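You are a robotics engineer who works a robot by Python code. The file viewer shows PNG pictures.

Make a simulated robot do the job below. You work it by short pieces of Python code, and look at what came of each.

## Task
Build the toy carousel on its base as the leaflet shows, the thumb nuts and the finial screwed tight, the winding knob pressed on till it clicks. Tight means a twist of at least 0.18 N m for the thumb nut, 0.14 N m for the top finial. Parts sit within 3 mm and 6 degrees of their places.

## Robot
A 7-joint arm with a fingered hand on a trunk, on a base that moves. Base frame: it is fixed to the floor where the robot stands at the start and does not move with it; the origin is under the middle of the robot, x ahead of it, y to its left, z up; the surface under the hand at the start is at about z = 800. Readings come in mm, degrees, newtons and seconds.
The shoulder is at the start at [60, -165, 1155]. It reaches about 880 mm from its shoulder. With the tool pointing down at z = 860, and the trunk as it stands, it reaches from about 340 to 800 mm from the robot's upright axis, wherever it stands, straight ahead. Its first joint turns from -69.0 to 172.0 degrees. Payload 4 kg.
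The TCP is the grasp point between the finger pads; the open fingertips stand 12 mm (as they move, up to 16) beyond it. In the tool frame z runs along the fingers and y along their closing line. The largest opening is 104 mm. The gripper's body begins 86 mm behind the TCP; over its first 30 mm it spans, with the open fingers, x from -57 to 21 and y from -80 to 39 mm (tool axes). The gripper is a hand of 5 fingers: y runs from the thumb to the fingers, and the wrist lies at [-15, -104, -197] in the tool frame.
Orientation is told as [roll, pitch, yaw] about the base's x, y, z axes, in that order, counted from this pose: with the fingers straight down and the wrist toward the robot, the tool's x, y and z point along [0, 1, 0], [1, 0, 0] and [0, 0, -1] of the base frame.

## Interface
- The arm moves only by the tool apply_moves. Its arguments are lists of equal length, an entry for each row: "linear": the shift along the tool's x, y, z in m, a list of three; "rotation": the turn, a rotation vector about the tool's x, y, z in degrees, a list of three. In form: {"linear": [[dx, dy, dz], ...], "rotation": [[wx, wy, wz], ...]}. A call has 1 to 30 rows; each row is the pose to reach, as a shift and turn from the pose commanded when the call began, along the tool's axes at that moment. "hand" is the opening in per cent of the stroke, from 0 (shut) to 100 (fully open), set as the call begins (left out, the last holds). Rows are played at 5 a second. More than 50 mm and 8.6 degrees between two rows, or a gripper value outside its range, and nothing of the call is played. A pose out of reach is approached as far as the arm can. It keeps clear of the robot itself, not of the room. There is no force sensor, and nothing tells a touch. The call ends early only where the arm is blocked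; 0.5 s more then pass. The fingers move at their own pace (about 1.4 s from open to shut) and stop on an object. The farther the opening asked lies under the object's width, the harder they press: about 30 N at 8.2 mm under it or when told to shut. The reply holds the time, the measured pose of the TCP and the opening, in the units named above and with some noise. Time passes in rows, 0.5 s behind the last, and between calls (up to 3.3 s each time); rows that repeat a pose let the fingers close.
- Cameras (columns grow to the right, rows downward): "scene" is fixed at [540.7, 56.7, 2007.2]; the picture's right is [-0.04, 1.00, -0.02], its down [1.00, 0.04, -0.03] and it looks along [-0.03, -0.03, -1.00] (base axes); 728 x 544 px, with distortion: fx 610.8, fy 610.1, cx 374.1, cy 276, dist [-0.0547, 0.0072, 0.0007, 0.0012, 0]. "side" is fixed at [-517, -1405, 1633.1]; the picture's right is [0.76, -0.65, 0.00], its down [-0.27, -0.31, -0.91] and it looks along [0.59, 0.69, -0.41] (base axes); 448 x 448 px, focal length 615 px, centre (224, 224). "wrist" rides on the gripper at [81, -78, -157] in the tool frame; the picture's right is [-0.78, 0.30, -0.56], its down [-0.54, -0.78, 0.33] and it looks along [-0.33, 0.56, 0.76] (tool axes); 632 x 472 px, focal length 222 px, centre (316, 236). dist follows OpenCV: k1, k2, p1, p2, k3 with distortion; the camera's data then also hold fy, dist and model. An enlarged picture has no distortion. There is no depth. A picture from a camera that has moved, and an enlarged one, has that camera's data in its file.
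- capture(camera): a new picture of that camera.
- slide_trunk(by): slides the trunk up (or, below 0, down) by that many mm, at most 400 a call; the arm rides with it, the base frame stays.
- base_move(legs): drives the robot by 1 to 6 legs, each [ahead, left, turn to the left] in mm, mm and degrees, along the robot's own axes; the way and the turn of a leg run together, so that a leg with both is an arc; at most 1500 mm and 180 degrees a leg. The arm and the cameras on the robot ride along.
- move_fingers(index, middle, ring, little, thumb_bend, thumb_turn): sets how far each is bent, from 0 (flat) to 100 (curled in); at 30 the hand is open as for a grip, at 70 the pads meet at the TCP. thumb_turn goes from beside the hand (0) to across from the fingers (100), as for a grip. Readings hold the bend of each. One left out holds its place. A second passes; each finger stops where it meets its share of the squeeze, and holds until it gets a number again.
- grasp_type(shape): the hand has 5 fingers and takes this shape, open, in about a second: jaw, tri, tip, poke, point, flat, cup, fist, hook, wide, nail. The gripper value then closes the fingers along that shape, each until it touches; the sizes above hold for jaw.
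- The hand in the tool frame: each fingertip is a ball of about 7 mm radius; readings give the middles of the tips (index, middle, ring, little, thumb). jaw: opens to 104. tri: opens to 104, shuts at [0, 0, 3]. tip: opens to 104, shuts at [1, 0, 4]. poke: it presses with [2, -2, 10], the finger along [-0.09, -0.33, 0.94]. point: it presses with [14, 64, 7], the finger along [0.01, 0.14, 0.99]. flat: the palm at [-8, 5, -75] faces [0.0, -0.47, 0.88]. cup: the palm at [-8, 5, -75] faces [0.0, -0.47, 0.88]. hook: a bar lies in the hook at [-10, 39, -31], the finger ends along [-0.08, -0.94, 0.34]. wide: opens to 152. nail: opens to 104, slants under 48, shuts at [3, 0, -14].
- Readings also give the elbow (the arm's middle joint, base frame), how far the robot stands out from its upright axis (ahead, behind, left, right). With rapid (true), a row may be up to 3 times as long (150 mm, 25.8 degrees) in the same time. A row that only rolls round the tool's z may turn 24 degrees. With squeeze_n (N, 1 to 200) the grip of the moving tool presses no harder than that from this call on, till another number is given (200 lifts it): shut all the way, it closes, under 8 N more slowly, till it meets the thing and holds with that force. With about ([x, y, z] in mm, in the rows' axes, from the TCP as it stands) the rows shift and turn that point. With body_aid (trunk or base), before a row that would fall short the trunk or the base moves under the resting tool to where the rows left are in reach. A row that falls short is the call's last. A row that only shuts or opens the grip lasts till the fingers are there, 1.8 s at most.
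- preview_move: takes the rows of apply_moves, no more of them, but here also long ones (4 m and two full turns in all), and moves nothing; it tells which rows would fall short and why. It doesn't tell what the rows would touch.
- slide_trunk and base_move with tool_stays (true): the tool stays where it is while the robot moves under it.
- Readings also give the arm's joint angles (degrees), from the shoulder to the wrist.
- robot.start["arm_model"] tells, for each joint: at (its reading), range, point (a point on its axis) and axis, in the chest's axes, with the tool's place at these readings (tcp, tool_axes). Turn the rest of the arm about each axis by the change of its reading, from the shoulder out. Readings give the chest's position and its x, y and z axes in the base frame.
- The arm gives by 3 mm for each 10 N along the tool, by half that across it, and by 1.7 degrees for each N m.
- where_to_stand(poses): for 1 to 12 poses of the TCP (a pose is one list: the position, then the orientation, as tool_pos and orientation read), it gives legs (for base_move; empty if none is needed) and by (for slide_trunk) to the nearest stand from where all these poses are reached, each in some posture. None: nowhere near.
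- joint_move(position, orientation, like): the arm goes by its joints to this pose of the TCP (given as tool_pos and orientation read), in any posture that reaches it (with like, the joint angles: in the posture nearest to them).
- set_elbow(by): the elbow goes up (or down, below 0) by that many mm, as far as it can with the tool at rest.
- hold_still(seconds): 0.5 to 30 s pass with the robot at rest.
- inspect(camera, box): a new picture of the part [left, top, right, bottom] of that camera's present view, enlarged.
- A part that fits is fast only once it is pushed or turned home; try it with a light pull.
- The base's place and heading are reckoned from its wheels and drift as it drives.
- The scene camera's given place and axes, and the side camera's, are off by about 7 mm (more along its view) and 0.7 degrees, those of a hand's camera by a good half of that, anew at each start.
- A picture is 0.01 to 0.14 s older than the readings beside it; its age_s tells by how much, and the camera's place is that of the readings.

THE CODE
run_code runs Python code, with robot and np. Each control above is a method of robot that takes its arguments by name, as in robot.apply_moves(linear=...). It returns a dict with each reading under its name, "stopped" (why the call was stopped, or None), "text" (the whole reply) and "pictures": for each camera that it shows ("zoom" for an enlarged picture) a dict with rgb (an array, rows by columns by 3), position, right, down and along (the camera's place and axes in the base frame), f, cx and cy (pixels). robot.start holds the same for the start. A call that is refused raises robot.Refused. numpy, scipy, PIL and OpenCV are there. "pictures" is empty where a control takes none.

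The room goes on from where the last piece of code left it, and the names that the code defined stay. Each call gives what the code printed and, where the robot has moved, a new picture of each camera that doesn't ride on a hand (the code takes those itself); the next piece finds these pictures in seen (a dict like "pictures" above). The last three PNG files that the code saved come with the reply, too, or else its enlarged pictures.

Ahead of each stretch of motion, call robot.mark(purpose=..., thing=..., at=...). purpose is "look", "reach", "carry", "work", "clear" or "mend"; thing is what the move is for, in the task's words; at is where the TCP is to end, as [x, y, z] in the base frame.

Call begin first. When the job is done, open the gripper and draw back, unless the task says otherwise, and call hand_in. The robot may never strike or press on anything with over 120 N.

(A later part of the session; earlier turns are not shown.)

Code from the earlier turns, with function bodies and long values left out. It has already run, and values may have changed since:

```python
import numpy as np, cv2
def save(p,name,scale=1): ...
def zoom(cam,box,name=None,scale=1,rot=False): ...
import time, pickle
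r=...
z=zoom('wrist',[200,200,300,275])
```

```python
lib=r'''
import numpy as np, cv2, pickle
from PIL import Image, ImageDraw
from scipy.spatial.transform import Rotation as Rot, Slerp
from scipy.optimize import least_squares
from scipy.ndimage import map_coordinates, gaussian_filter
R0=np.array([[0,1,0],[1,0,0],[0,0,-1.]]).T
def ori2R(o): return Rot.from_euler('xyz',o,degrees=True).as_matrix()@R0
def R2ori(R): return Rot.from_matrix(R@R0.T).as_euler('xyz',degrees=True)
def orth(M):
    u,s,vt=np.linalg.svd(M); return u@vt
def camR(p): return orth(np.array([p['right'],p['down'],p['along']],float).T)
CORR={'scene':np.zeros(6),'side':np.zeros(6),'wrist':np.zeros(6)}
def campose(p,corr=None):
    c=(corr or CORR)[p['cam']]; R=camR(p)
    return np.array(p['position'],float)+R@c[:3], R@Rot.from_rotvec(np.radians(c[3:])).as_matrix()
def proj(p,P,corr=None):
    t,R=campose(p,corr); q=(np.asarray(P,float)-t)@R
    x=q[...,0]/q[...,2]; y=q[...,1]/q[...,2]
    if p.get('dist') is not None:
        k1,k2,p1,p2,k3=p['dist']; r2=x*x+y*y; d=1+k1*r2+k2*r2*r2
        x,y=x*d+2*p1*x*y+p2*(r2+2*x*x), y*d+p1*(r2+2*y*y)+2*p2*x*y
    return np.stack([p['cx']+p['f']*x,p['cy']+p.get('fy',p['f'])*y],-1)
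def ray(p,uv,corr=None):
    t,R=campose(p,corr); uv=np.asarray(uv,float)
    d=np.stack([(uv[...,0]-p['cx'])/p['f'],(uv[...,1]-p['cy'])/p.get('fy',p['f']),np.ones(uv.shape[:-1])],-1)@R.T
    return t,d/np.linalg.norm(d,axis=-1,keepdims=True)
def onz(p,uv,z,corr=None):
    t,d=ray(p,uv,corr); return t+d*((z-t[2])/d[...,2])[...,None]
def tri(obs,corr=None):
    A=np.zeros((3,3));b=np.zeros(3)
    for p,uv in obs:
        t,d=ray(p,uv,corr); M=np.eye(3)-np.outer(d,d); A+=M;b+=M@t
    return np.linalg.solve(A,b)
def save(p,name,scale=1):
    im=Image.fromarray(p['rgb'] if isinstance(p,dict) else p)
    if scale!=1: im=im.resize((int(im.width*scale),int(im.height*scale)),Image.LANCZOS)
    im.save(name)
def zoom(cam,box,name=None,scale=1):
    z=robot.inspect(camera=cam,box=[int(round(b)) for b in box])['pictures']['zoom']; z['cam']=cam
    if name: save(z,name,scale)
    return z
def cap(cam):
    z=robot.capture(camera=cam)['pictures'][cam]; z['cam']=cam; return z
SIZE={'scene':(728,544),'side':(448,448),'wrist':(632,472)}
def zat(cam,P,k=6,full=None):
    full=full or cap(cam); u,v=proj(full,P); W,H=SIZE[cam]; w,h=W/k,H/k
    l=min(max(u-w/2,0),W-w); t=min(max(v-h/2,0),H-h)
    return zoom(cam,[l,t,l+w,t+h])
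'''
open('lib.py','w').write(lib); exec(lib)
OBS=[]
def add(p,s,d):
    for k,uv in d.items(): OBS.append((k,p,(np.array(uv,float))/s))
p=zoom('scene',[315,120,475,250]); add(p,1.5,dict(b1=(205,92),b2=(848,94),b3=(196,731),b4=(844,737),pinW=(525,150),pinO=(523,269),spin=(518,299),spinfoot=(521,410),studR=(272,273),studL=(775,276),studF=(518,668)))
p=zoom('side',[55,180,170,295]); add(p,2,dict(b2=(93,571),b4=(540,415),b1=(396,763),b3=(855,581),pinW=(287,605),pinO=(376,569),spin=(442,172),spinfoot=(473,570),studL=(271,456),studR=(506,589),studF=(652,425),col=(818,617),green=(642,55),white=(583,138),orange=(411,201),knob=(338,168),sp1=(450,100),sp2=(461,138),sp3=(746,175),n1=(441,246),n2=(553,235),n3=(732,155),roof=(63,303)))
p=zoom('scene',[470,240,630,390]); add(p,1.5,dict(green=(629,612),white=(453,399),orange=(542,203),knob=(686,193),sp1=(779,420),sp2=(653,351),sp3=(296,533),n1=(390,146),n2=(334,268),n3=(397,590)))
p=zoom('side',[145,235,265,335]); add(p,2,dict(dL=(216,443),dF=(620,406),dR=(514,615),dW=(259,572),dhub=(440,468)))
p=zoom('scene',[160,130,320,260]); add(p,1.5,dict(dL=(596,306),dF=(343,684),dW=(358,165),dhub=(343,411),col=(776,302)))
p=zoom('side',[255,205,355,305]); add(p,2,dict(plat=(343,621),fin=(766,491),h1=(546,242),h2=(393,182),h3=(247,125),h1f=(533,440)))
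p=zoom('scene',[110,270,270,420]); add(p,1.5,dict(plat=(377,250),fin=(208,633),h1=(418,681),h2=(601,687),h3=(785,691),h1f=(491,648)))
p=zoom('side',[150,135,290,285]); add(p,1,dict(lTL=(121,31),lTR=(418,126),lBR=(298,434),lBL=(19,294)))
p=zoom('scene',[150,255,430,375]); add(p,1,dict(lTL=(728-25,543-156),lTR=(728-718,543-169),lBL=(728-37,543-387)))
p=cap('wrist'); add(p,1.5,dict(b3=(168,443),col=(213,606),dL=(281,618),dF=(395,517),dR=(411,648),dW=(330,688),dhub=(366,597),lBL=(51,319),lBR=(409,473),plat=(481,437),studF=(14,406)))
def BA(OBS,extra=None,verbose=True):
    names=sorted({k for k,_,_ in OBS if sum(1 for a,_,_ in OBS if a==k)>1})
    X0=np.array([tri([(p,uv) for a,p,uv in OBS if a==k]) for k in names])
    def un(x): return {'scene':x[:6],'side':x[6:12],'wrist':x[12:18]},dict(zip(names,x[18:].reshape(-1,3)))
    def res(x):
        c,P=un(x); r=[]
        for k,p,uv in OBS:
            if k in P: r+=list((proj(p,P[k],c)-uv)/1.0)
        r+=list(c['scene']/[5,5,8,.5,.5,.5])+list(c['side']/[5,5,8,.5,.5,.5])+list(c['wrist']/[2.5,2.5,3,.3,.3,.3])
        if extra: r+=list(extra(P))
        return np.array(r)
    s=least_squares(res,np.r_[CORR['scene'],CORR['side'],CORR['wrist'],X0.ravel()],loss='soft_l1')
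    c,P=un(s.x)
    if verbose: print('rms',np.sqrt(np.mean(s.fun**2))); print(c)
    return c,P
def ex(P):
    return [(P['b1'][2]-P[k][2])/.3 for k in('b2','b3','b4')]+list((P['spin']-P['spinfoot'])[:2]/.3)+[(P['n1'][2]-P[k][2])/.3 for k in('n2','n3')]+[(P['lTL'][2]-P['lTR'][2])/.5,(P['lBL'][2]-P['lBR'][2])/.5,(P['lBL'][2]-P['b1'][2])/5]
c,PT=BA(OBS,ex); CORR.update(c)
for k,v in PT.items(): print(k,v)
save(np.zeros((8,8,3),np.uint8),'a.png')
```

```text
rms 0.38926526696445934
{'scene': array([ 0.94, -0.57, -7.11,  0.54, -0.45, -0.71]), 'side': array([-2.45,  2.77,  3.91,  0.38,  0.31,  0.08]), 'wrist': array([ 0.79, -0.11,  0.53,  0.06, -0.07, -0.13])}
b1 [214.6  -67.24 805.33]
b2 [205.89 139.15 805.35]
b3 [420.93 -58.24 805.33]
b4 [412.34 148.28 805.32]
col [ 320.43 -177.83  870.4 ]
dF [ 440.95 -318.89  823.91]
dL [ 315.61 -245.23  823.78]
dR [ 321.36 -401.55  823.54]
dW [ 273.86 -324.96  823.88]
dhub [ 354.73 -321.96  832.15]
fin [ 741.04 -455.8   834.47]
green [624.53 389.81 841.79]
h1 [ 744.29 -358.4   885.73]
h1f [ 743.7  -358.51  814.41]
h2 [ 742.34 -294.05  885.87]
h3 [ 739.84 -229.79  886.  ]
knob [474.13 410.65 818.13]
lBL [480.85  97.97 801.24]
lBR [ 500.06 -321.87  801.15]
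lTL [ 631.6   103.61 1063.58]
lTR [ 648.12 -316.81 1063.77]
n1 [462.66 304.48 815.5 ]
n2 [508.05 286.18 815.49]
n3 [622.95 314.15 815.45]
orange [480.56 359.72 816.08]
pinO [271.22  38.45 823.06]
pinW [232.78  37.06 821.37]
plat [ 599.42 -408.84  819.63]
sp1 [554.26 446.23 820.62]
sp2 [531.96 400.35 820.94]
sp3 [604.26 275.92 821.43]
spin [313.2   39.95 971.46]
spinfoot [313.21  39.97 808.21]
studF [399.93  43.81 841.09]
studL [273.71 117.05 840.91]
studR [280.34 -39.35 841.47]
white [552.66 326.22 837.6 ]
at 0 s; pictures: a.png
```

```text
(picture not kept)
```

```python
zA=zoom('side',[130,55,260,185],'a.png',2)
zB=zoom('scene',[70,55,280,305],'b.png',1.6)
zC=zoom('side',[0,200,248,448],'c.png',2)
f=cap('scene')
def onz_full(p,uv,z):
    s=least_squares(lambda q: proj(p,[q[0],q[1],z])-uv,[400,0]); return np.r_[s.x,z]
for n,uv in dict(wallR=(112,413),wallL=(675,423),edgeL=(674,123),edgeR=(118,123),edgeM=(300,121)).items(): print(n,onz_full(f,np.array(uv,float),800))
```

```text
wallR [ 801.73 -500.39  800.  ]
wallL [753.29 623.53 800.  ]
edgeL [155.51 600.78 800.  ]
edgeR [ 206.98 -531.    800.  ]
edgeM [ 188.91 -151.53  800.  ]
at 0 s; pictures: a.png, b.png, c.png
```

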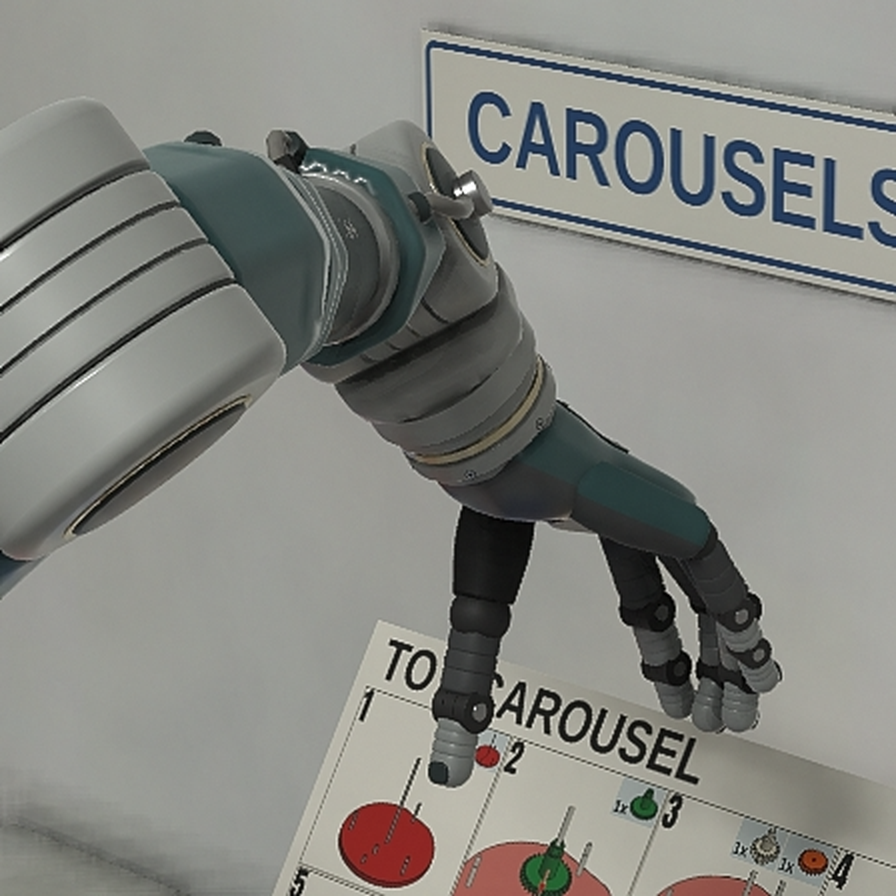

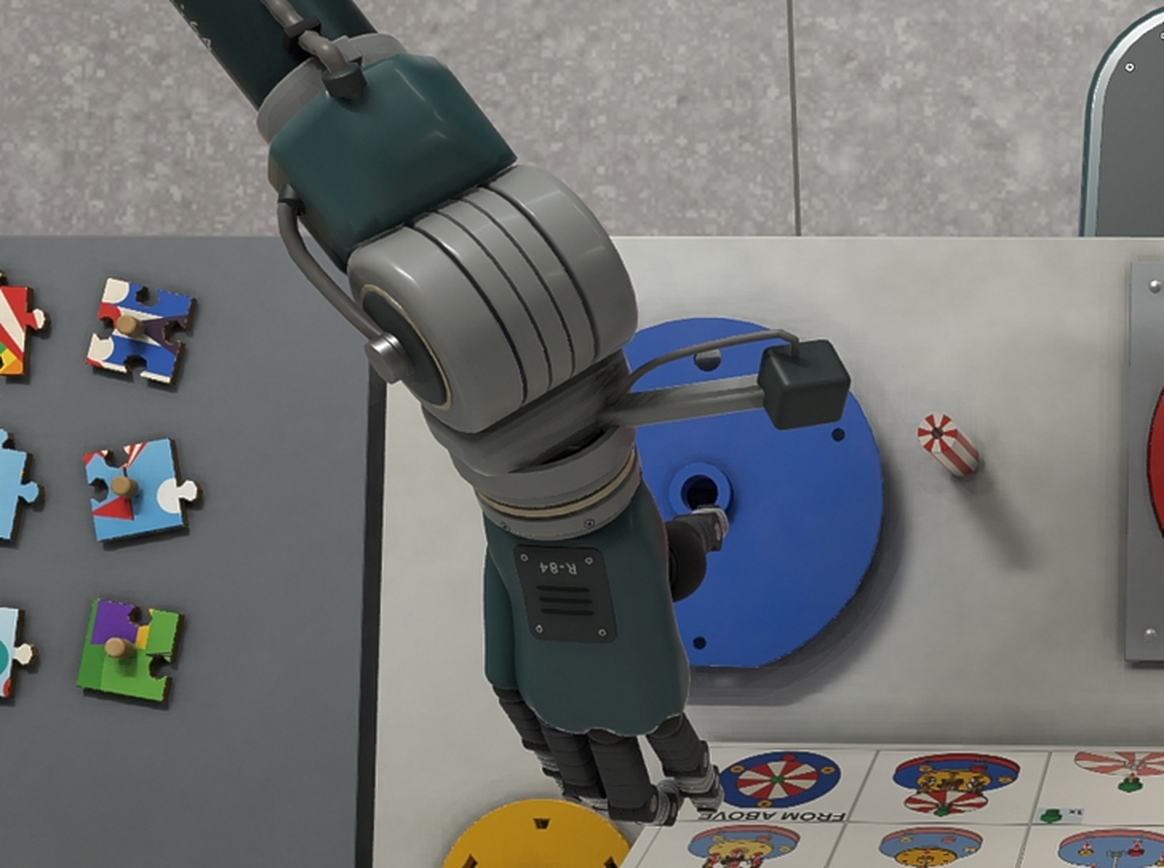

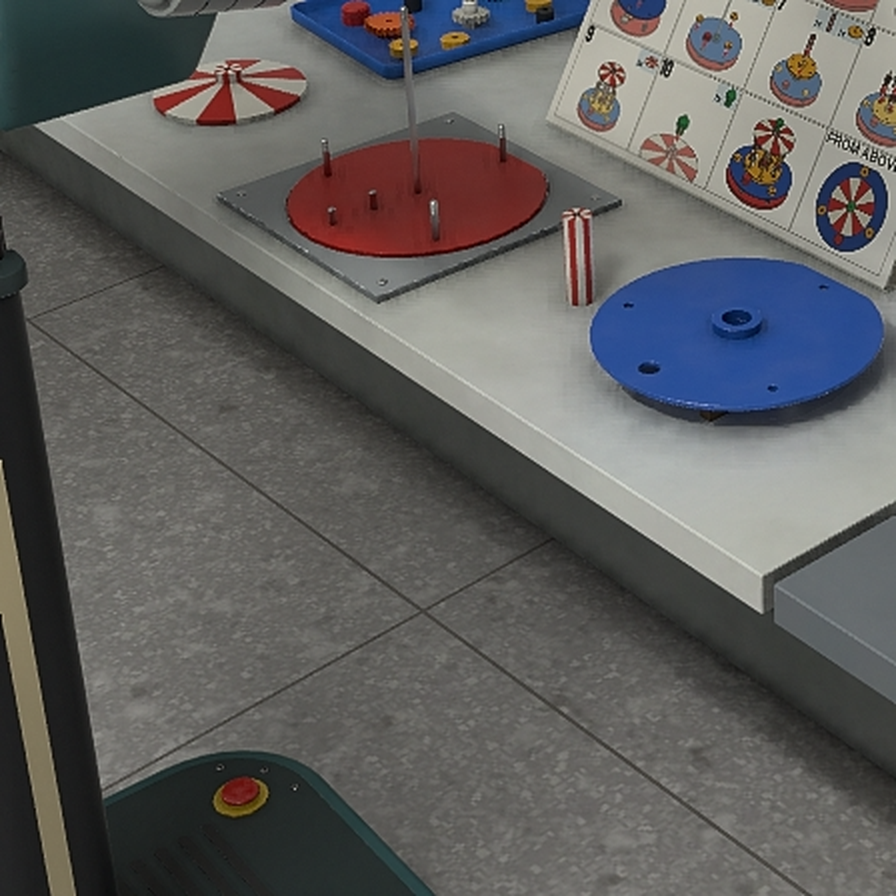

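```python
lib2=r'''
AM=robot.start['arm_model']
AT=np.array(AM['at']); AP=np.array(AM['point']); AX=np.array(AM['axis']); AX=AX/np.linalg.norm(AX,axis=1,keepdims=True)
RNG=np.array(AM['range']); TCP0=np.array(AM['tcp']); TR0=orth(np.array(AM['tool_axes']).T)
def rv(a,deg):
    t=np.radians(deg); K=np.array([[0,-a[2],a[1]],[a[2],0,-a[0]],[-a[1],a[0],0]]); return np.eye(3)+np.sin(t)*K+(1-np.cos(t))*K@K
def fk(q):
    R=np.eye(3); t=np.zeros(3); pts=[]; axs=[]
    for i in range(7):
        pts.append(R@AP[i]+t); axs.append(R@AX[i])
        Ri=rv(AX[i],q[i]-AT[i]); t=t+R@(AP[i]-Ri@AP[i]); R=R@Ri
    return R@TCP0+t,R@TR0,np.array(pts),np.array(axs)
def Rz(d): return rv([0,0,1],d)
def Ry(d): return rv([0,1,0],d)
def Rx(d): return rv([1,0,0],d)
def HR(yaw,tilt=0,phi=0):
    # tilt>0: tool x points up (hand leans to little-finger side); phi>0: wrist goes over the TCP
    return Rz(yaw)@R0@Ry(tilt)@Rx(phi)
def ik(p,R,q0,w=0.02,iters=60):
    q=np.array(q0,float)
    for it in range(iters):
        t,Rq,pts,axs=fk(q); e=np.r_[p-t,200*Rot.from_matrix(R@Rq.T).as_rotvec()]
        if np.linalg.norm(e)<0.2: break
        J=np.vstack([np.cross(axs,t-pts).T,200*axs.T])
        dq=np.degrees(J.T@np.linalg.solve(J@J.T+100*np.eye(6),e)); m=np.abs(dq).max()
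        if m>15: dq*=15/m
        q=np.clip(q+dq,RNG[:,0],RNG[:,1])
    return q,np.linalg.norm(e)
'''
open('lib2.py','w').write(lib2); exec(lib2)
print(HR(0,28), HR(0,0,20)@[-15,-104,-197])
print(fk(np.zeros(7))[2],fk(np.zeros(7))[3])
def pose(p,R): return [float(x) for x in p]+[float(x) for x in R2ori(R)]
tests={'green':pose([624,390,830],HR(20,28)),'spin':pose([313,40,838],HR(0,28)),'spintop':pose([313,40,1010],HR(0,28)),'pinW':pose([233,37,830],HR(0)),'pinW60':pose([233,37,830],HR(60)),'studR':pose([280,-39,830],HR(0)),'studL':pose([274,117,830],HR(0)),'sp1':pose([554,446,815],HR(20)),'deck':pose([355,-322,834],HR(0,28)),'fin':pose([741,-456,820],HR(0)),'h6':pose([732,-37,878],HR(115,-20)),'h1':pose([744,-358,878],HR(115,-20))}
for k,v in tests.items(): print(k,robot.where_to_stand(poses=[v])['text'])
print(robot.where_to_stand(poses=[tests[k] for k in ['green','spin','spintop','pinW','studR','studL','sp1','deck']])['text'])
print(robot.where_to_stand(poses=[tests[k] for k in ['green','spin','spintop','pinW60','studR','studL','sp1','deck']])['text'])
print(robot.where_to_stand(poses=[tests[k] for k in ['spin','spintop','h1','h6','fin']])['text'])
```

```text
[[ 0.    1.    0.  ]
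 [ 0.88  0.    0.47]
 [ 0.47  0.   -0.88]] [-30.35 -15.   220.69]
[[  58.3   -91.5     0.3 ]
 [  58.3  -161.5     0.5 ]
 [  58.36 -161.82 -101.47]
 [  78.78 -162.58 -339.45]
 [  58.99 -162.85 -441.8 ]
 [  59.3  -163.59 -659.41]
 [  59.39 -163.75 -714.45]] [[ 0. -1.  0.]
 [-1.  0. -0.]
 [ 0. -0. -1.]
 [-0. -1.  0.]
 [ 0. -0. -1.]
 [-0. -1.  0.]
 [ 0. -0. -1.]]
green legs: [[150.0, 75.0, 0.0]]
by: 0.0
spin legs: []
by: 100.0
spintop legs: [[-75.0, 0.0, 0.0]]
by: 0.0
pinW legs: []
by: 100.0
pinW60 legs: []
by: 100.0
studR legs: []
by: 100.0
studL legs: []
by: 0.0
sp1 legs: [[150.0, 150.0, 0.0]]
by: 0.0
deck legs: []
by: 0.0
fin legs: [[150.0, -75.0, 0.0]]
by: 0.0
h6 legs: [[150.0, 0.0, 0.0]]
by: 0.0
h1 legs: [[150.0, -150.0, 0.0], [0.0, 0.0, 15.0]]
by: 0.0
legs: [[0.0, 150.0, 0.0], [0.0, 0.0, 30.0]]
by: -400.0
legs: [[0.0, 150.0, 0.0], [0.0, 0.0, 30.0]]
by: -400.0
legs: [[150.0, -300.0, 0.0], [0.0, 0.0, 30.0]]
by: 0.0
at 0 s; pictures: scene, side
```

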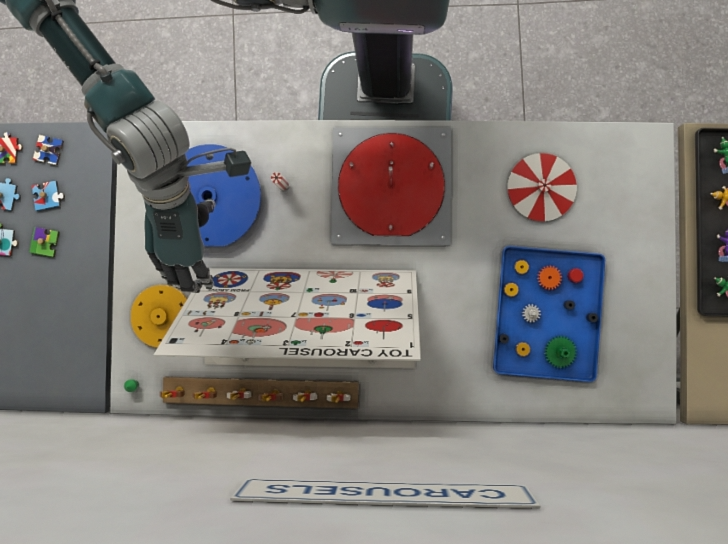

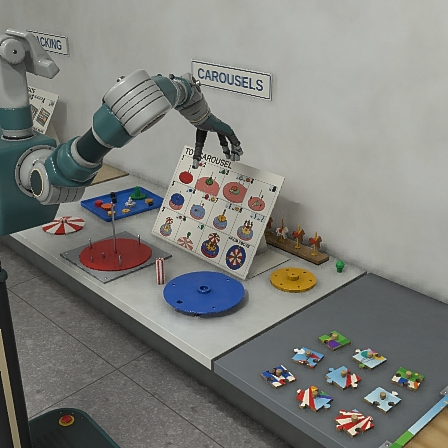

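```python
lib3=r'''
STANDS={0:np.zeros(6)}; CUR={'stand':0,'view':0}; VIEWN={}
def standT(s): return Rot.from_rotvec(np.radians(s[3:])).as_matrix(), s[:3]
def campose(p,corr=None):
    corr=corr or CORR; c=corr[p['cam']]
    if '_R' not in p: p['_R']=camR(p)
    R=p['_R']; t=np.array(p['position'],float)+R@c[:3]; R=R@Rot.from_rotvec(np.radians(c[3:])).as_matrix()
    if p['cam']=='wrist':
        s=corr.get(('stand',p.get('stand',0)))
        if s is not None:
            Rs,ts=standT(s); t=Rs@(t-PIV)+PIV+ts; R=Rs@R
        v=corr.get(('view',p.get('view',0)))
        if v is not None:
            t=t+v[:3]; R=Rot.from_rotvec(np.radians(v[3:])).as_matrix()@R
    return t,R
PIV=np.array([400.,0,850])
def zoom(cam,box,name=None,scale=1):
    z=robot.inspect(camera=cam,box=[int(round(b)) for b in box])['pictures']['zoom']; z['cam']=cam; z.update(CUR)
    if name: save(z,name,scale)
    return z
def cap(cam):
    z=robot.capture(camera=cam)['pictures'][cam]; z['cam']=cam; z.update(CUR); return z
def light(p): return {k:v for k,v in p.items() if k!='rgb'}
def tiles(cam,pts,k,maxn=12):
    f=cap(cam); t,R=campose(f); pts=np.asarray(pts); pts=pts[((pts-t)@R)[:,2]>30]
    uv=proj(f,pts); W,H=SIZE[cam]; uv=uv[(uv[:,0]>2)&(uv[:,0]<W-2)&(uv[:,1]>2)&(uv[:,1]<H-2)]
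    out=[]; w,h=W/k,H/k
    while len(uv) and len(out)<maxn:
        best=None
        for c in uv[::max(1,len(uv)//60)]:
            l=min(max(c[0]-w/2,0),W-w); tt=min(max(c[1]-h/2,0),H-h)
            m=(uv[:,0]>l+w*.06)&(uv[:,0]<l+w*.94)&(uv[:,1]>tt+h*.06)&(uv[:,1]<tt+h*.94)
            if best is None or m.sum()>best[0].sum(): best=(m,l,tt)
        m,l,tt=best
        if m.sum()<3: break
        out.append(zoom(cam,[l,tt,l+w,tt+h])); uv=uv[~m]
    return out
def gray(p):
    if '_g' not in p: p['_g']=cv2.cvtColor(p['rgb'],cv2.COLOR_RGB2GRAY).astype(np.float32)
    return p['_g']
def light(p): return {k:v for k,v in p.items() if k not in('rgb','_g')}
def sample(p,P,rgb=False):
    uv=proj(p,P).astype(np.float32)-PIXOFF
    return cv2.remap(p['rgb'] if rgb else gray(p),uv[...,0],uv[...,1],cv2.INTER_LINEAR,borderValue=0 if rgb else np.nan)
PIXOFF=0.5
def leafP(u,v): return LO+np.asarray(u)[...,None]*LU+np.asarray(v)[...,None]*LV
def match_leaf(p,search=6,thr=.8,half=9,st=0.4):
    out=[]; t,R=campose(p); n=int(half/st); s=int(search/st); g=np.arange(-n-s,n+s+1)*st; H,W=p['rgb'].shape[:2]
    for i,(u,v) in enumerate(LPTS):
        P=leafP(u,v)
        if ((P-t)@R)[2]<30: continue
        c=proj(p,P)
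        if not(8<c[0]<W-8 and 8<c[1]<H-8): continue
        U,V=np.meshgrid(u+g,v+g); im=sample(p,leafP(U,V)); bad=np.isnan(im)
        if bad[s:-s,s:-s].any(): continue
        im[bad]=np.nanmean(im)
        iu,iv=int(round(u/st)),int(round(v/st)); T=TEX[iv-n:iv+n+1,iu-n:iu+n+1]
        m=cv2.matchTemplate(cv2.GaussianBlur(im,(0,0),1.2),T,cv2.TM_CCOEFF_NORMED); j,k=np.unravel_index(m.argmax(),m.shape)
        if m[j,k]<thr or j in(0,2*s) or k in(0,2*s): continue
        w=m[j-1:j+2,k-1:k+2]; gr=np.array([w[1,2]-w[1,0],w[2,1]-w[0,1]])/2
        Hh=np.array([[w[1,2]+w[1,0]-2*w[1,1],(w[2,2]+w[0,0]-w[0,2]-w[2,0])/4],[0,w[2,1]+w[0,1]-2*w[1,1]]]); Hh[1,0]=Hh[0,1]
        d=-np.linalg.solve(Hh,gr)
        if np.abs(d).max()>1: continue
        out.append((i,proj(p,leafP(u+(k-s+d[0])*st,v+(j-s+d[1])*st))))
    return out
'''
open('lib3.py','w').write(lib3); exec(lib3)
LO=PT['lTL'].copy(); LU=PT['lTR']-PT['lTL']; LU[2]=0; LW=np.linalg.norm(LU); LU/=LW
LV=(PT['lBL']+PT['lBR']-PT['lTL']-PT['lTR'])/2; LV-=LU*(LV@LU); LH=np.linalg.norm(LV); LV/=LH
print(LO,LU,LV,LW,LH)
U,V=np.meshgrid(np.arange(0,LW,.4),np.arange(0,LH,.4)); G=leafP(U,V)
t0=time.time()
ts=tiles('side',G[::40,::40].reshape(-1,3),5); print(len(ts),time.time()-t0)
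ims=np.array([sample(p,G) for p in ts]); 
import warnings; warnings.filterwarnings('ignore')
ref=ims[0].copy()
for im in ims[1:]:
    m=~np.isnan(im)&~np.isnan(ref); gain=np.mean(ref[m])/np.mean(im[m]) if m.sum()>100 else 1
    ref=np.where(np.isnan(ref),im*gain,ref)
ref[np.isnan(ref)]=np.nanmedian(ref)
TEX=cv2.GaussianBlur(ref,(0,0),1.0)
mask=np.zeros(TEX.shape,np.uint8); mask[25:-25,25:-25]=1
c=cv2.goodFeaturesToTrack(TEX,220,0.04,28,mask=mask,blockSize=21)[:,0]
LPTS=np.round(c)*0.4
vis=cv2.cvtColor(ref.clip(0,255).astype(np.uint8),cv2.COLOR_GRAY2RGB)
for u,v in c: cv2.circle(vis,(int(u),int(v)),3,(255,0,0),-1)
save(vis,'a.png'); print(len(c))
```

```text
[ 631.6   103.61 1063.58] [ 0.04 -1.    0.  ] [-0.49 -0.02 -0.87] 420.7386030807384 302.0675050521571
6 4.3976874351501465
181
at 0 s; pictures: a.png
```

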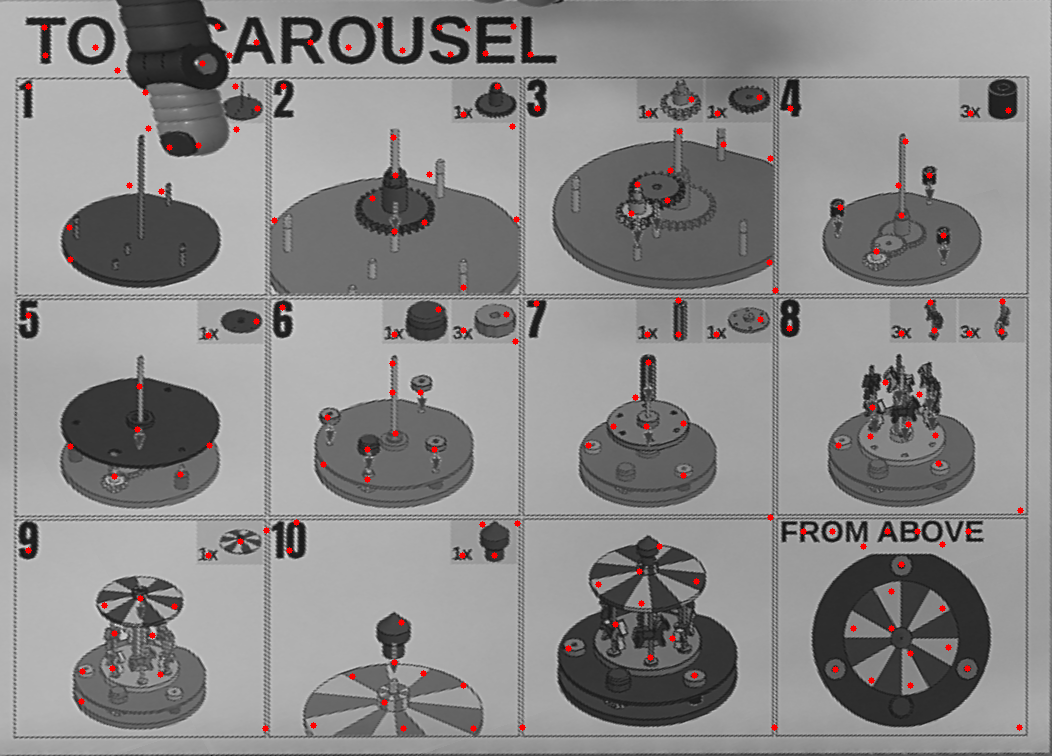

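```python
lib4=r'''
LF=np.r_[LO,LU,LV,0,0]
def leafP(u,v,L=None):
    L=LF if L is None else L; u=np.asarray(u,float); v=np.asarray(v,float); w=1+(L[9]*u+L[10]*v)*1e-5
    return L[:3]+(u/w)[...,None]*L[3:6]+(v/w)[...,None]*L[6:9]
LOBS=[]
def addleaf(cam,k,search=6,maxn=8):
    n=0
    for p in tiles(cam,leafP(LPTS[:,0],LPTS[:,1]),k,maxn):
        m=match_leaf(p,search)
        if len(m)>=3: LOBS.append((light(p),np.array([i for i,_ in m]),np.array([uv for _,uv in m]))); n+=len(m)
    return n
def ring(c,r,n=72,a0=0,a1=360):
    a=np.radians(np.linspace(a0,a1,n,endpoint=False)); return np.asarray(c,float)+r*np.stack([np.cos(a),np.sin(a),0*a],1)
def circfit(p,c,r,srch=1.5,a0=0,a1=360,fixr=False,it=3,sign=0):
    c=np.array(c,float); im=p['rgb'].astype(np.float32); im=cv2.GaussianBlur(im,(0,0),0.7)
    a=np.radians(np.linspace(a0,a1,90,endpoint=False)); D=np.stack([np.cos(a),np.sin(a),0*a],1)
    for k in range(it):
        s=np.linspace(-srch,srch,41); P=c+(r+s)[None,:,None]*D[:,None,:]; uv=(proj(p,P)-PIXOFF).astype(np.float32)
        v=cv2.remap(im,uv[...,0],uv[...,1],cv2.INTER_CUBIC); dv=np.gradient(v,axis=1); g=np.linalg.norm(dv,axis=2)
        if sign: g=g*(np.sign(dv.sum(2))==sign)
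        j=g.argmax(1); w=np.clip(g-0.6*g.max(1,keepdims=True),0,None)*(np.abs(np.arange(41)[None]-j[:,None])<8)+1e-9
        e=(w*s).sum(1)/w.sum(1); E=c+(r+e)[:,None]*D; gm=g.max(1); wt=np.clip(gm/(np.median(gm)+1e-6),0,1)*((j>0)&(j<40))
        f=least_squares(lambda x: wt*(np.linalg.norm(E[:,:2]-x[:2],axis=1)-(r if fixr else x[2])),[c[0],c[1],r],loss='cauchy',f_scale=.15)
        c[:2]=f.x[:2]; r=r if fixr else f.x[2]; srch=max(srch*.6,.7)
    return c,r,float(np.mean(np.abs(f.fun[wt>.3])<.2)) if (wt>.3).any() else 0.
def crop(p,P,half,out=240,circles=(),pts=(),gain=1.0):
    t,R=campose(p); s=p['f']/((np.asarray(P,float)-t)@R)[2]; c=proj(p,P); k=out/(2*half*s)
    M=np.array([[k,0,out/2-.5-k*(c[0]-.5)],[0,k,out/2-.5-k*(c[1]-.5)]]); im=cv2.warpAffine(p['rgb'],M,(out,out),flags=cv2.INTER_CUBIC)
    if gain!=1: im=(255*(im/255.)**(1/gain)).astype(np.uint8)
    f=lambda Q:((proj(p,Q)-c)*k+out/2)
    for cc,r in circles:
        for q in f(ring(cc,r,36)): cv2.circle(im,(int((q[0]-.5)*16),int((q[1]-.5)*16)),12,(0,255,255),-1,cv2.LINE_AA,4)
    for Q in pts:
        q=f(np.asarray(Q,float)); cv2.drawMarker(im,(int(q[0]),int(q[1])),(255,0,255),cv2.MARKER_CROSS,9,1)
    return im
def mosaic(ims,n,name='a.png'):
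    h=max(i.shape[0] for i in ims); w=max(i.shape[1] for i in ims); M=np.zeros((h*((len(ims)+n-1)//n),w*n,3),np.uint8)
    for i,im in enumerate(ims): M[h*(i//n):h*(i//n)+im.shape[0],w*(i%n):w*(i%n)+im.shape[1]]=im
    save(M,name)
def BA(verbose=True,extra=None):
    global LF
    from scipy.sparse import lil_matrix
    cnt={}
    for o in OBS: cnt[o[0]]=cnt.get(o[0],0)+1
    names=sorted(k for k in cnt if cnt[k]>1)
    for k in names:
        if k not in PT: PT[k]=tri([(o[1],o[2]) for o in OBS if o[0]==k])
    pics=[o[1] for o in OBS if o[0] in names]+[l[0] for l in LOBS]; wp=[p for p in pics if p['cam']=='wrist']
    keys=['scene','side','wrist']+[('stand',s) for s in sorted({p.get('stand',0) for p in wp}) if s]+[('view',s) for s in sorted({p.get('view',0) for p in wp})]
    sig={'scene':[6,6,10,.6,.6,.6],'side':[6,6,10,.6,.6,.6],'wrist':[3,3,4,.4,.4,.4],'stand':[30,30,.5,.05,.05,3],'view':VSIG}
    off={k:6*i for i,k in enumerate(keys)}; n0=6*len(keys); n1=n0+11; pi={k:n1+3*i for i,k in enumerate(names)}
    def un(x): return {k:x[off[k]:off[k]+6] for k in keys},x[n0:n1],{k:x[pi[k]:pi[k]+3] for k in names}
    def cols(p):
        ks=[p['cam']]+([('stand',p.get('stand',0)),('view',p.get('view',0))] if p['cam']=='wrist' else [])
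        return [off[k]+j for k in ks if k in off for j in range(6)]
    blocks=[]
    for o in OBS:
        if o[0] in names: blocks.append((lambda c,L,P,o=o:(proj(o[1],P[o[0]],c)-o[2])/(o[3] if len(o)>3 else 1.2),cols(o[1])+[pi[o[0]]+j for j in range(3)]))
    for p,i,uv in LOBS: blocks.append((lambda c,L,P,p=p,i=i,uv=uv:((proj(p,leafP(LPTS[i,0],LPTS[i,1],L),c)-uv)/1.0).ravel(),cols(p)+list(range(n0,n1))))
    for k in keys: blocks.append((lambda c,L,P,k=k:c[k]/sig[k if isinstance(k,str) else k[0]],[off[k]+j for j in range(6)]))
    blocks.append((lambda c,L,P:np.r_[L[9:]/3,L[5]/.0003],list(range(n0,n1))))
    blocks.append((lambda c,L,P:np.array(ex(P)),list(range(n1,n1+3*len(names)))))
    x=np.concatenate([CORR.get(k,np.zeros(6)) for k in keys]+[LF]+[PT[k] for k in names])
    for it in range(6):
        H=np.zeros((len(x),len(x))); g=np.zeros(len(x)); u0=un(x); rs=[]
        for fn,cl in blocks:
            r=fn(*u0); J=np.zeros((len(r),len(cl)))
            for a,j in enumerate(cl):
                x[j]+=1e-5; J[:,a]=(fn(*u0)-r)/1e-5; x[j]-=1e-5
            w=1/np.sqrt(1+(r/1.5)**2); H[np.ix_(cl,cl)]+=J.T@(w[:,None]*J); g[cl]+=J.T@(w*r); rs.append(r)
        dx=np.linalg.solve(H+1e-9*np.eye(len(x)),-g); x+=dx
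        if np.abs(dx).max()<.02: break
    c,L,P=un(x); CORR.update({k:v.copy() for k,v in c.items()}); LF=L.copy(); PT.update({k:v.copy() for k,v in P.items()})
    if verbose:
        print('rms',np.sqrt(np.mean(np.concatenate(rs)**2)).round(2),'it',it)
        for k in keys:
            if isinstance(k,str) or k[0]=='stand' or verbose>1: print(k,CORR[k])
VSIG=[.4,.4,.4,.08,.08,.08]
'''
open('lib4.py','w').write(lib4); exec(lib4)
keep=~((LPTS[:,0]>42)&(LPTS[:,0]<102)&(LPTS[:,1]<70)); LPTS=LPTS[keep]
print(addleaf('side',5),addleaf('scene',5),addleaf('wrist',3))
t0=time.time(); BA(2); print(time.time()-t0,LF)
for p,i,uv in LOBS: print(p['cam'],len(i),np.sqrt(np.mean((proj(p,leafP(LPTS[i,0],LPTS[i,1]))-uv)**2)).round(2),end='; ')
print({k:PT[k].round(1).tolist() for k in ['spin','spinfoot','b1','green','h1']})
save(np.zeros((8,8,3),np.uint8),'a.png')
```

```text
346 261 339
rms 0.13 it 3
scene [ 6.6  -1.76 -6.4   0.5  -0.68 -0.75]
side [-3.38  1.25  4.33  0.35  0.31 -0.  ]
wrist [ 1.96  0.37  2.37  0.03 -0.4  -0.02]
('view', 0) [ 0.02 -0.04 -0.    0.01  0.01  0.01]
0.40068721771240234 [ 629.87  103.19 1064.45    0.04   -1.     -0.     -0.5    -0.03   -0.87   -0.16    0.35]
side 117 0.05; side 64 0.06; side 55 0.04; side 64 0.03; side 46 0.04; scene 116 0.08; scene 93 0.07; scene 52 0.07; wrist 112 0.09; wrist 64 0.11; wrist 26 0.14; wrist 70 0.09; wrist 67 0.11; {'spin': [312.9, 41.0, 971.5], 'spinfoot': [312.9, 41.0, 808.2], 'b1': [214.4, -66.5, 805.4], 'green': [623.7, 390.2, 841.9], 'h1': [744.1, -357.2, 886.6]}
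at 0 s; pictures: a.png
```

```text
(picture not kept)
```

```python
fs=cap('scene'); fd=cap('side')
ims=[];ims2=[]
for k in ['green','orange','white','knob','sp2']:
    P=PT[k].copy(); P[2]=(P[2]+804)/2
    ims.append(crop(zat('side',P,6,fd),P,36,260,gain=1.3)); ims2.append(crop(zat('scene',P,6,fs),P,36,260,gain=1.3))
ims3=[]
for k in ['spin','studR','pinO','pinW','n2']:
    P=PT[k]-[0,0,8]; ims3.append(crop(zat('side',P,6,fd),P,20,260,gain=1.3))
mosaic(ims+ims2+ims3,5)
```

```text
at 0 s; pictures: a.png
```

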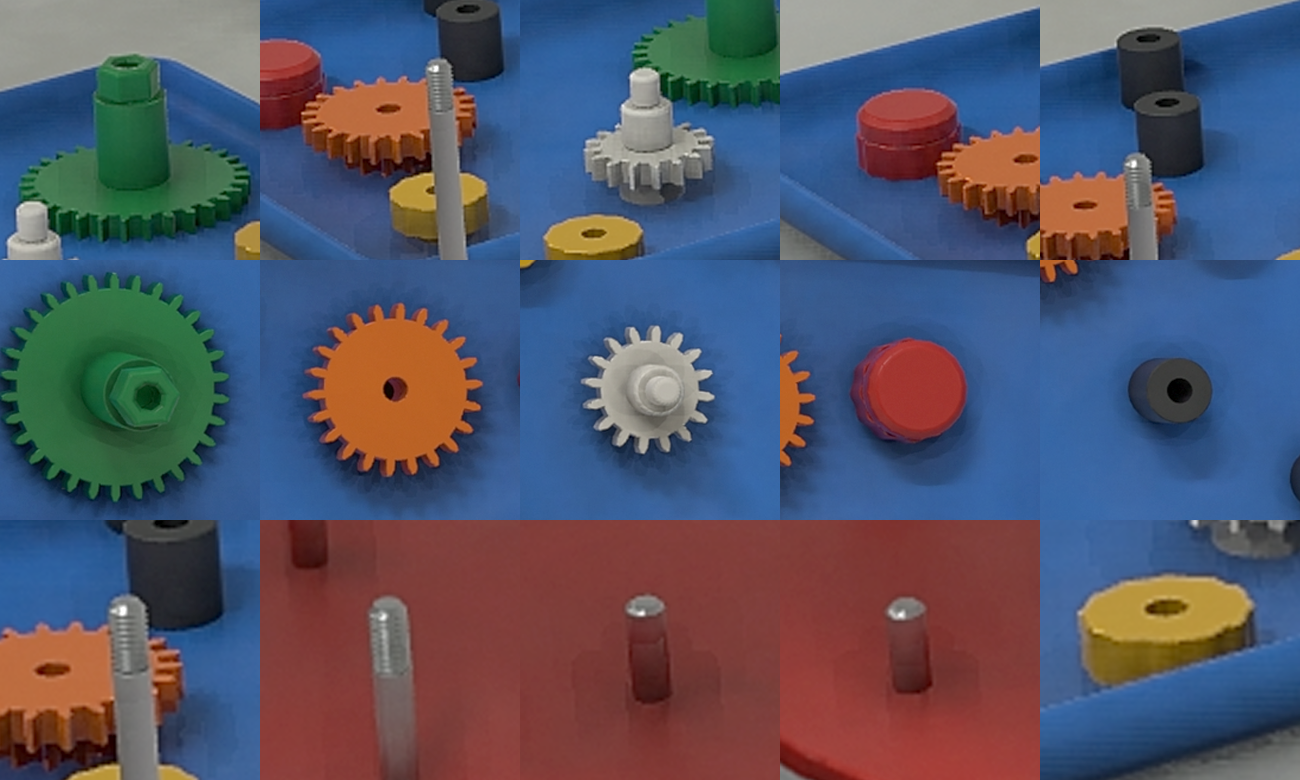

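```python
def refit(k,p,r,srch=1.2,sig=.4,keep=True,P=None,**kw):
    P=PT[k] if P is None else P
    c,rr,q=circfit(p,P,r,srch,**kw)
    if keep:
        OBS[:]=[o for o in OBS if not(o[0]==k and o[1]['cam']==p['cam'] and o[1].get('view',0)==p.get('view',0))]
        OBS.append((k,light(p),proj(p,c),sig))
    return c,rr,q
RAD=dict(green=3.3,orange=3.3,sp1=9,sp2=9,sp3=9,n1=3.1,n2=3.1,n3=3.1,white=3.3,knob=12,col=3.3,plat=3.3,dL=3.5,dF=3.5,dW=7.5,dhub=10.5,spin=1.9,studR=1.9,studL=1.9,studF=1.9,pinO=1.9,pinW=1.9)
ims=[]
for k,r in RAD.items():
    p=zat('scene',PT[k],6,fs); c,rr,q=refit(k,p,r,srch=.9 if r<2 else 1.2,keep=False); print(k,(c-PT[k])[:2],round(rr,2),round(q,2),end=' | ')
    ims.append(crop(p,c,max(8,r*1.4),160,circles=[(c,rr)],gain=1.3))
mosaic(ims,8)
```

```text
green [ 0.43 -0.06] 3.39 0.92 | orange [0.04 0.03] 3.34 0.99 | sp1 [0.01 0.14] 8.94 0.88 | sp2 [-0.04  0.43] 8.86 0.88 | sp3 [0.41 0.12] 8.9 0.74 | n1 [0.07 0.05] 3.32 1.0 | n2 [0.14 0.23] 3.33 1.0 | n3 [0.43 0.4 ] 3.32 1.0 | white [-0.36  0.62] 3.67 0.86 | knob [0.02 0.12] 13.51 0.85 | col [0.21 0.15] 3.43 1.0 | plat [ 0.27 -0.05] 3.42 1.0 | dL [ 0.06 -0.04] 3.93 0.91 | dF [0.2 0.2] 3.87 0.94 | dW [0.42 0.32] 7.71 0.79 | dhub [0.33 0.06] 10.94 0.84 | spin [ 0.27 -0.16] 2.52 0.73 | studR [-0.14 -0.3 ] 2.29 0.83 | studL [-0.46 -0.1 ] 2.36 0.65 | studF [-0.23 -0.37] 2.35 0.72 | pinO [0.06 0.14] 2.97 0.82 | pinW [0.41 0.74] 2.32 0.78 |
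at 0 s; pictures: a.png
```

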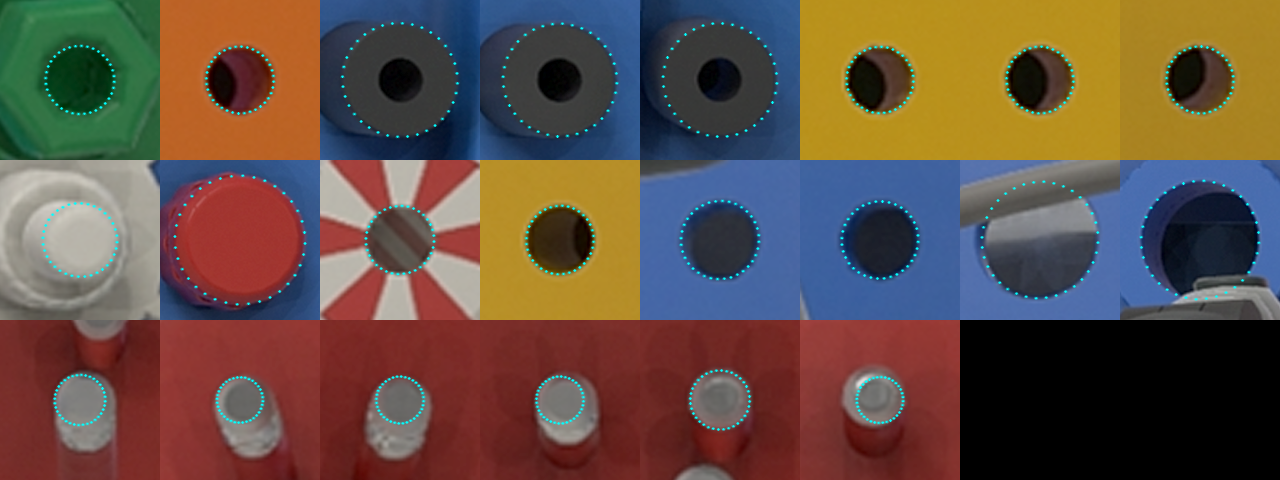

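```python
RAD.update(sp1=3.35,sp2=3.35,sp3=3.35,dL=3.9,dF=3.9,pinO=3,pinW=3,white=3.7,spin=2.4,studR=2.3,studL=2.3,studF=2.3)
for k,r in RAD.items():
    if k in('dW','dhub','knob'): continue
    p=zat('scene',PT[k],6,fs); c,rr,q=refit(k,p,r,srch=.8,sig=.5,fixr=k.startswith('pin'))
for k in ['orange','n1','n2','n3','sp1','sp2','sp3','green','col','plat','dL','dF','dR']:
    p=zat('side',PT[k],6,fd); c,rr,q=refit(k,p,RAD.get(k,3.9),srch=1.5,sig=.6,fixr=True)
BA()
for k in ['spin','pinO','pinW','studR','studL','studF']: d=PT[k]-PT['spin']; print(k,PT[k],np.hypot(*d[:2]).round(2),np.degrees(np.arctan2(d[1],d[0])).round(2))
for k in ['green','orange','white','n1','n2','n3','sp1','sp2','sp3','knob','dL','dF','dR','dhub','dW']: print(k,PT[k],end=';')
lib5=r'''
def rows_to(poses,p0,R0_):
    return dict(linear=[(R0_.T@(np.asarray(p,float)-p0)/1000).round(6).tolist() for p,R in poses],rotation=[np.degrees(Rot.from_matrix(R0_.T@R).as_rotvec()).round(4).tolist() for p,R in poses])
'''
open('lib5.py','w').write(lib5); exec(lib5)
p0=np.array(robot.start['tool_pos']); Rc=ori2R(robot.start['orientation'])
def emu(stand,poses):
    x,y,h,dz=stand; T=Rz(-h)
    ps=[(T@(np.array(p,float)-[x,y,dz])+[-3.2,.5,0],T@R) for p,R in poses]
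    return robot.preview_move(**rows_to(ps,p0,Rc))
seq=[([560,390,950],HR(10,28)),([624,390,826],HR(10,28)),([560,390,950],HR(10,28)),([313,41,1005],HR(0,28)),([313,41,830],HR(0,28)),([480,360,900],HR(-30)),([480,360,815],HR(-30)),([271,120,900],HR(-70)),([271,39,820],HR(-70)),([233,38,828],HR(-45)),([554,446,815],HR(5)),([400,44,825],HR(-80)),([280,-39,825],HR(0)),([274,117,825],HR(-30)),([355,-321,900],HR(-20,28)),([355,-321,832],HR(-20,28)),([313,41,995],HR(-20,28))]
for st in [(-80,330,0,0),(-60,260,0,0),(-60,260,0,60),(-80,200,20,0)]:
    print(st,emu(st,seq)['text'])
```

```text
rms 0.14 it 3
scene [ 6.4  -2.95 -6.91  0.39 -0.67 -0.75]
side [-3.7   2.45  4.93  0.42  0.34 -0.07]
wrist [ 2.22 -0.01  2.38  0.12 -0.36  0.01]
spin [314.36  41.45 971.29] 0.0 0.0
pinO [272.22  39.43 823.16] 42.19 -177.26
pinW [233.85  37.89 821.39] 80.59 -177.46
studR [281.18 -38.68 841.88] 86.73 -112.49
studL [274.18 117.84 841.18] 86.31 117.74
studF [400.55  44.37 841.74] 86.24 1.94
green [625.18 390.4  842.45];orange [481.14 360.19 816.77];white [552.65 327.55 838.24];n1 [463.27 305.29 815.5 ];n2 [508.73 287.16 815.34];n3 [623.83 315.41 815.45];sp1 [554.65 446.85 821.06];sp2 [532.39 401.25 821.15];sp3 [605.15 276.89 821.39];knob [474.64 411.   818.56];dL [ 316.62 -244.48  823.7 ];dF [ 442.18 -317.87  824.3 ];dR [ 323.06 -400.14  823.66];dhub [ 355.8  -320.95  832.96];dW [ 275.   -324.03  824.48];Traceback (most recent call last):
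  File "code15", line 23, in <module>
    print(st,emu(st,seq)['text'])
             ~~~^^^^^^^^
  File "code15", line 20, in emu
    return robot.preview_move(**rows_to(ps,p0,Rc))
           ~~~~~~~~~~~~~~~~~~^^^^^^^^^^^^^^^^^^^^^
Refused: row 17 goes too far
at 0 s; pictures: scene, side, 150_zoom.png, 151_zoom.png, 152_zoom.png
```

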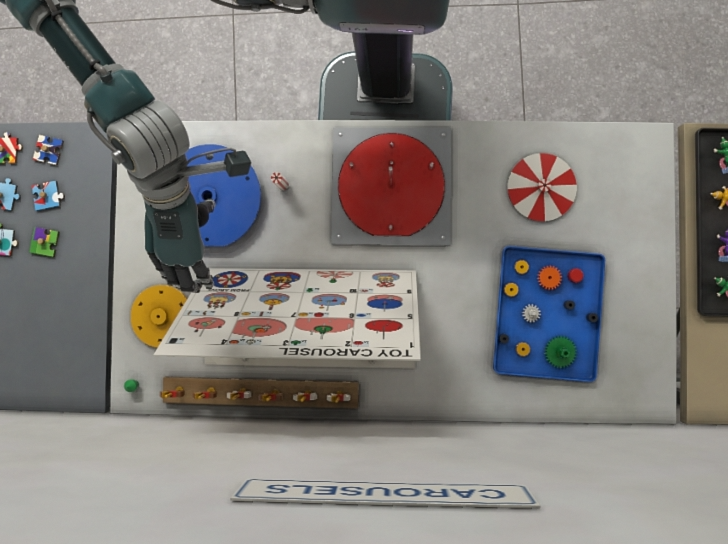

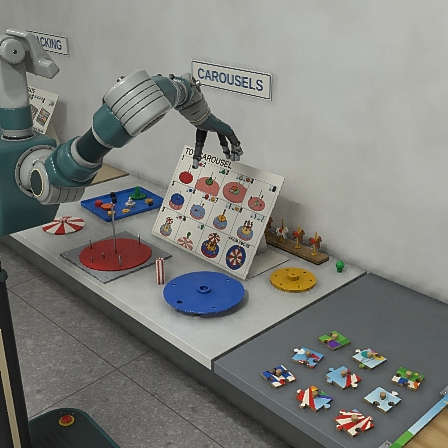

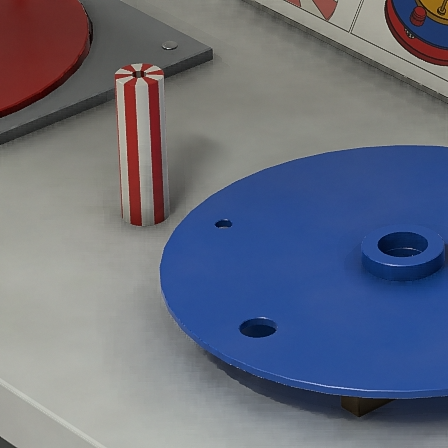

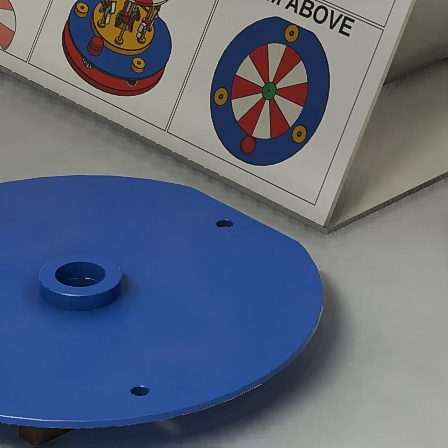

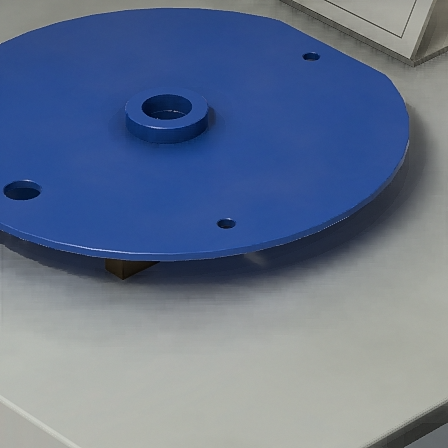

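```python
def blank(): save(np.zeros((8,8,3),np.uint8),'a.png')
blank()
for st in [(-80,330,0,0),(-60,260,0,0),(-60,260,0,60),(-80,200,20,0)]:
    print(st,emu(st,seq[:10])['text'],'//',emu(st,seq[10:])['text'])
```

```text
(-80, 330, 0, 0) would fall short: row 1, 2, 3, 4, 10 (row 1: joint 1, 2 at its end (1 is at the shoulder); short by 68.0 mm and 6.0 degrees; the last pose is in reach with the trunk moved by 50.0 mm; with body_aid the robot looks for a place from which the rows are in reach)
fingertips at the last pose, as now bent (base frame): [[354.0, -328.0, 824.0], [343.0, -340.0, 823.0], [331.0, -352.0, 827.0], [319.0, -361.0, 846.0], [267.0, -249.0, 824.0]] // would fall short: row 1, 2, 4, 5 (row 1: joint 1, 2 at its end (1 is at the shoulder); short by 224.0 mm and 2.0 degrees; another posture of the arm reaches the last pose; with body_aid the robot looks for a place from which the rows are in reach)
fingertips at the last pose, as now bent (base frame): [[446.0, -301.0, 994.0], [441.0, -315.0, 985.0], [436.0, -331.0, 981.0], [426.0, -351.0, 991.0], [334.0, -267.0, 992.0]]
(-60, 260, 0, 0) would fall short: row 1, 2, 3, 4, 8, 10 (row 1: joint 1, 2 at its end (1 is at the shoulder); short by 121.0 mm and 9.0 degrees; the last pose is in reach with the trunk moved by 100.0 mm; with body_aid the robot looks for a place from which the rows are in reach)
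fingertips at the last pose, as now bent (base frame): [[334.0, -258.0, 824.0], [323.0, -270.0, 823.0], [311.0, -282.0, 827.0], [299.0, -291.0, 846.0], [247.0, -179.0, 824.0]] // would fall short: row 1, 2, 4, 5, 7 (row 1: joint 1, 2 at its end (1 is at the shoulder); short by 276.0 mm and 2.0 degrees; the last pose is in reach with the trunk moved by -150.0 mm; with body_aid the robot looks for a place from which the rows are in reach)
fingertips at the last pose, as now bent (base frame): [[426.0, -231.0, 994.0], [422.0, -245.0, 985.0], [416.0, -261.0, 981.0], [406.0, -281.0, 990.0], [314.0, -197.0, 992.0]]
(-60, 260, 0, 60) would fall short: row 1, 2, 3, 4, 8, 10 (row 1: joint 1, 2 at its end (1 is at the shoulder); short by 146.0 mm and 10.0 degrees; the last pose is in reach with the trunk moved by 50.0 mm; with body_aid the robot looks for a place from which the rows are in reach)
fingertips at the last pose, as now bent (base frame): [[334.0, -258.0, 764.0], [323.0, -270.0, 763.0], [311.0, -282.0, 767.0], [299.0, -292.0, 786.0], [248.0, -179.0, 764.0]] // would fall short: row 1, 2, 3, 4, 5, 7 (row 1: joint 1, 2 at its end (1 is at the shoulder); short by 306.0 mm and 2.0 degrees; the last pose is in reach with the trunk moved by 100.0 mm; with body_aid the robot looks for a place from which the rows are in reach)
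fingertips at the last pose, as now bent (base frame): [[426.0, -231.0, 934.0], [422.0, -245.0, 925.0], [416.0, -261.0, 921.0], [406.0, -281.0, 930.0], [314.0, -197.0, 932.0]]
(-80, 200, 20, 0) would fall short: row 1, 2, 3, 4, 5, 6, 8, 9, 10 (row 1: joint 1, 2 at its end (1 is at the shoulder); short by 11.0 mm and 1.0 degrees; the last pose is in reach with the trunk moved by 100.0 mm; with body_aid the robot looks for a place from which the rows are in reach)
fingertips at the last pose, as now bent (base frame): [[265.0, -308.0, 824.0], [250.0, -316.0, 823.0], [234.0, -323.0, 827.0], [220.0, -328.0, 846.0], [210.0, -204.0, 824.0]] // would fall short: row 1, 2, 3, 4, 5, 7 (row 1: joint 1, 2 at its end (1 is at the shoulder); short by 183.0 mm and 6.0 degrees; the last pose is in reach with the trunk moved by -200.0 mm; with body_aid the robot looks for a place from which the rows are in reach)
fingertips at the last pose, as now bent (base frame): [[359.0, -315.0, 994.0], [351.0, -326.0, 985.0], [340.0, -339.0, 981.0], [324.0, -355.0, 990.0], [266.0, -244.0, 992.0]]
at 0 s; pictures: scene, side, a.png
```

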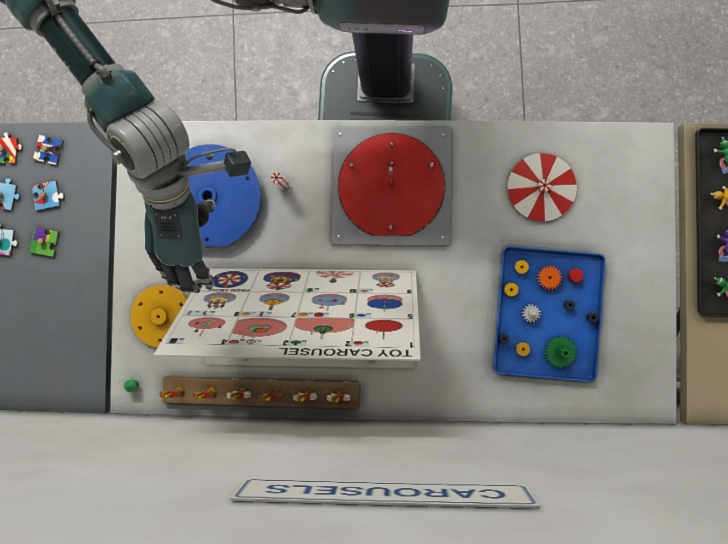

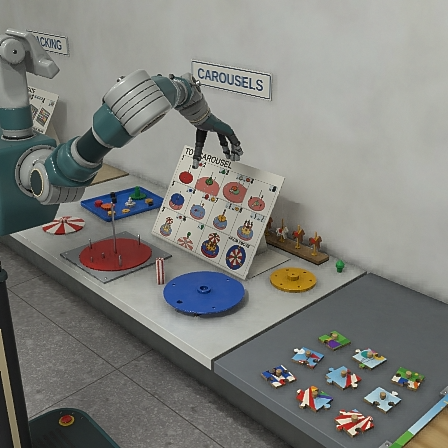

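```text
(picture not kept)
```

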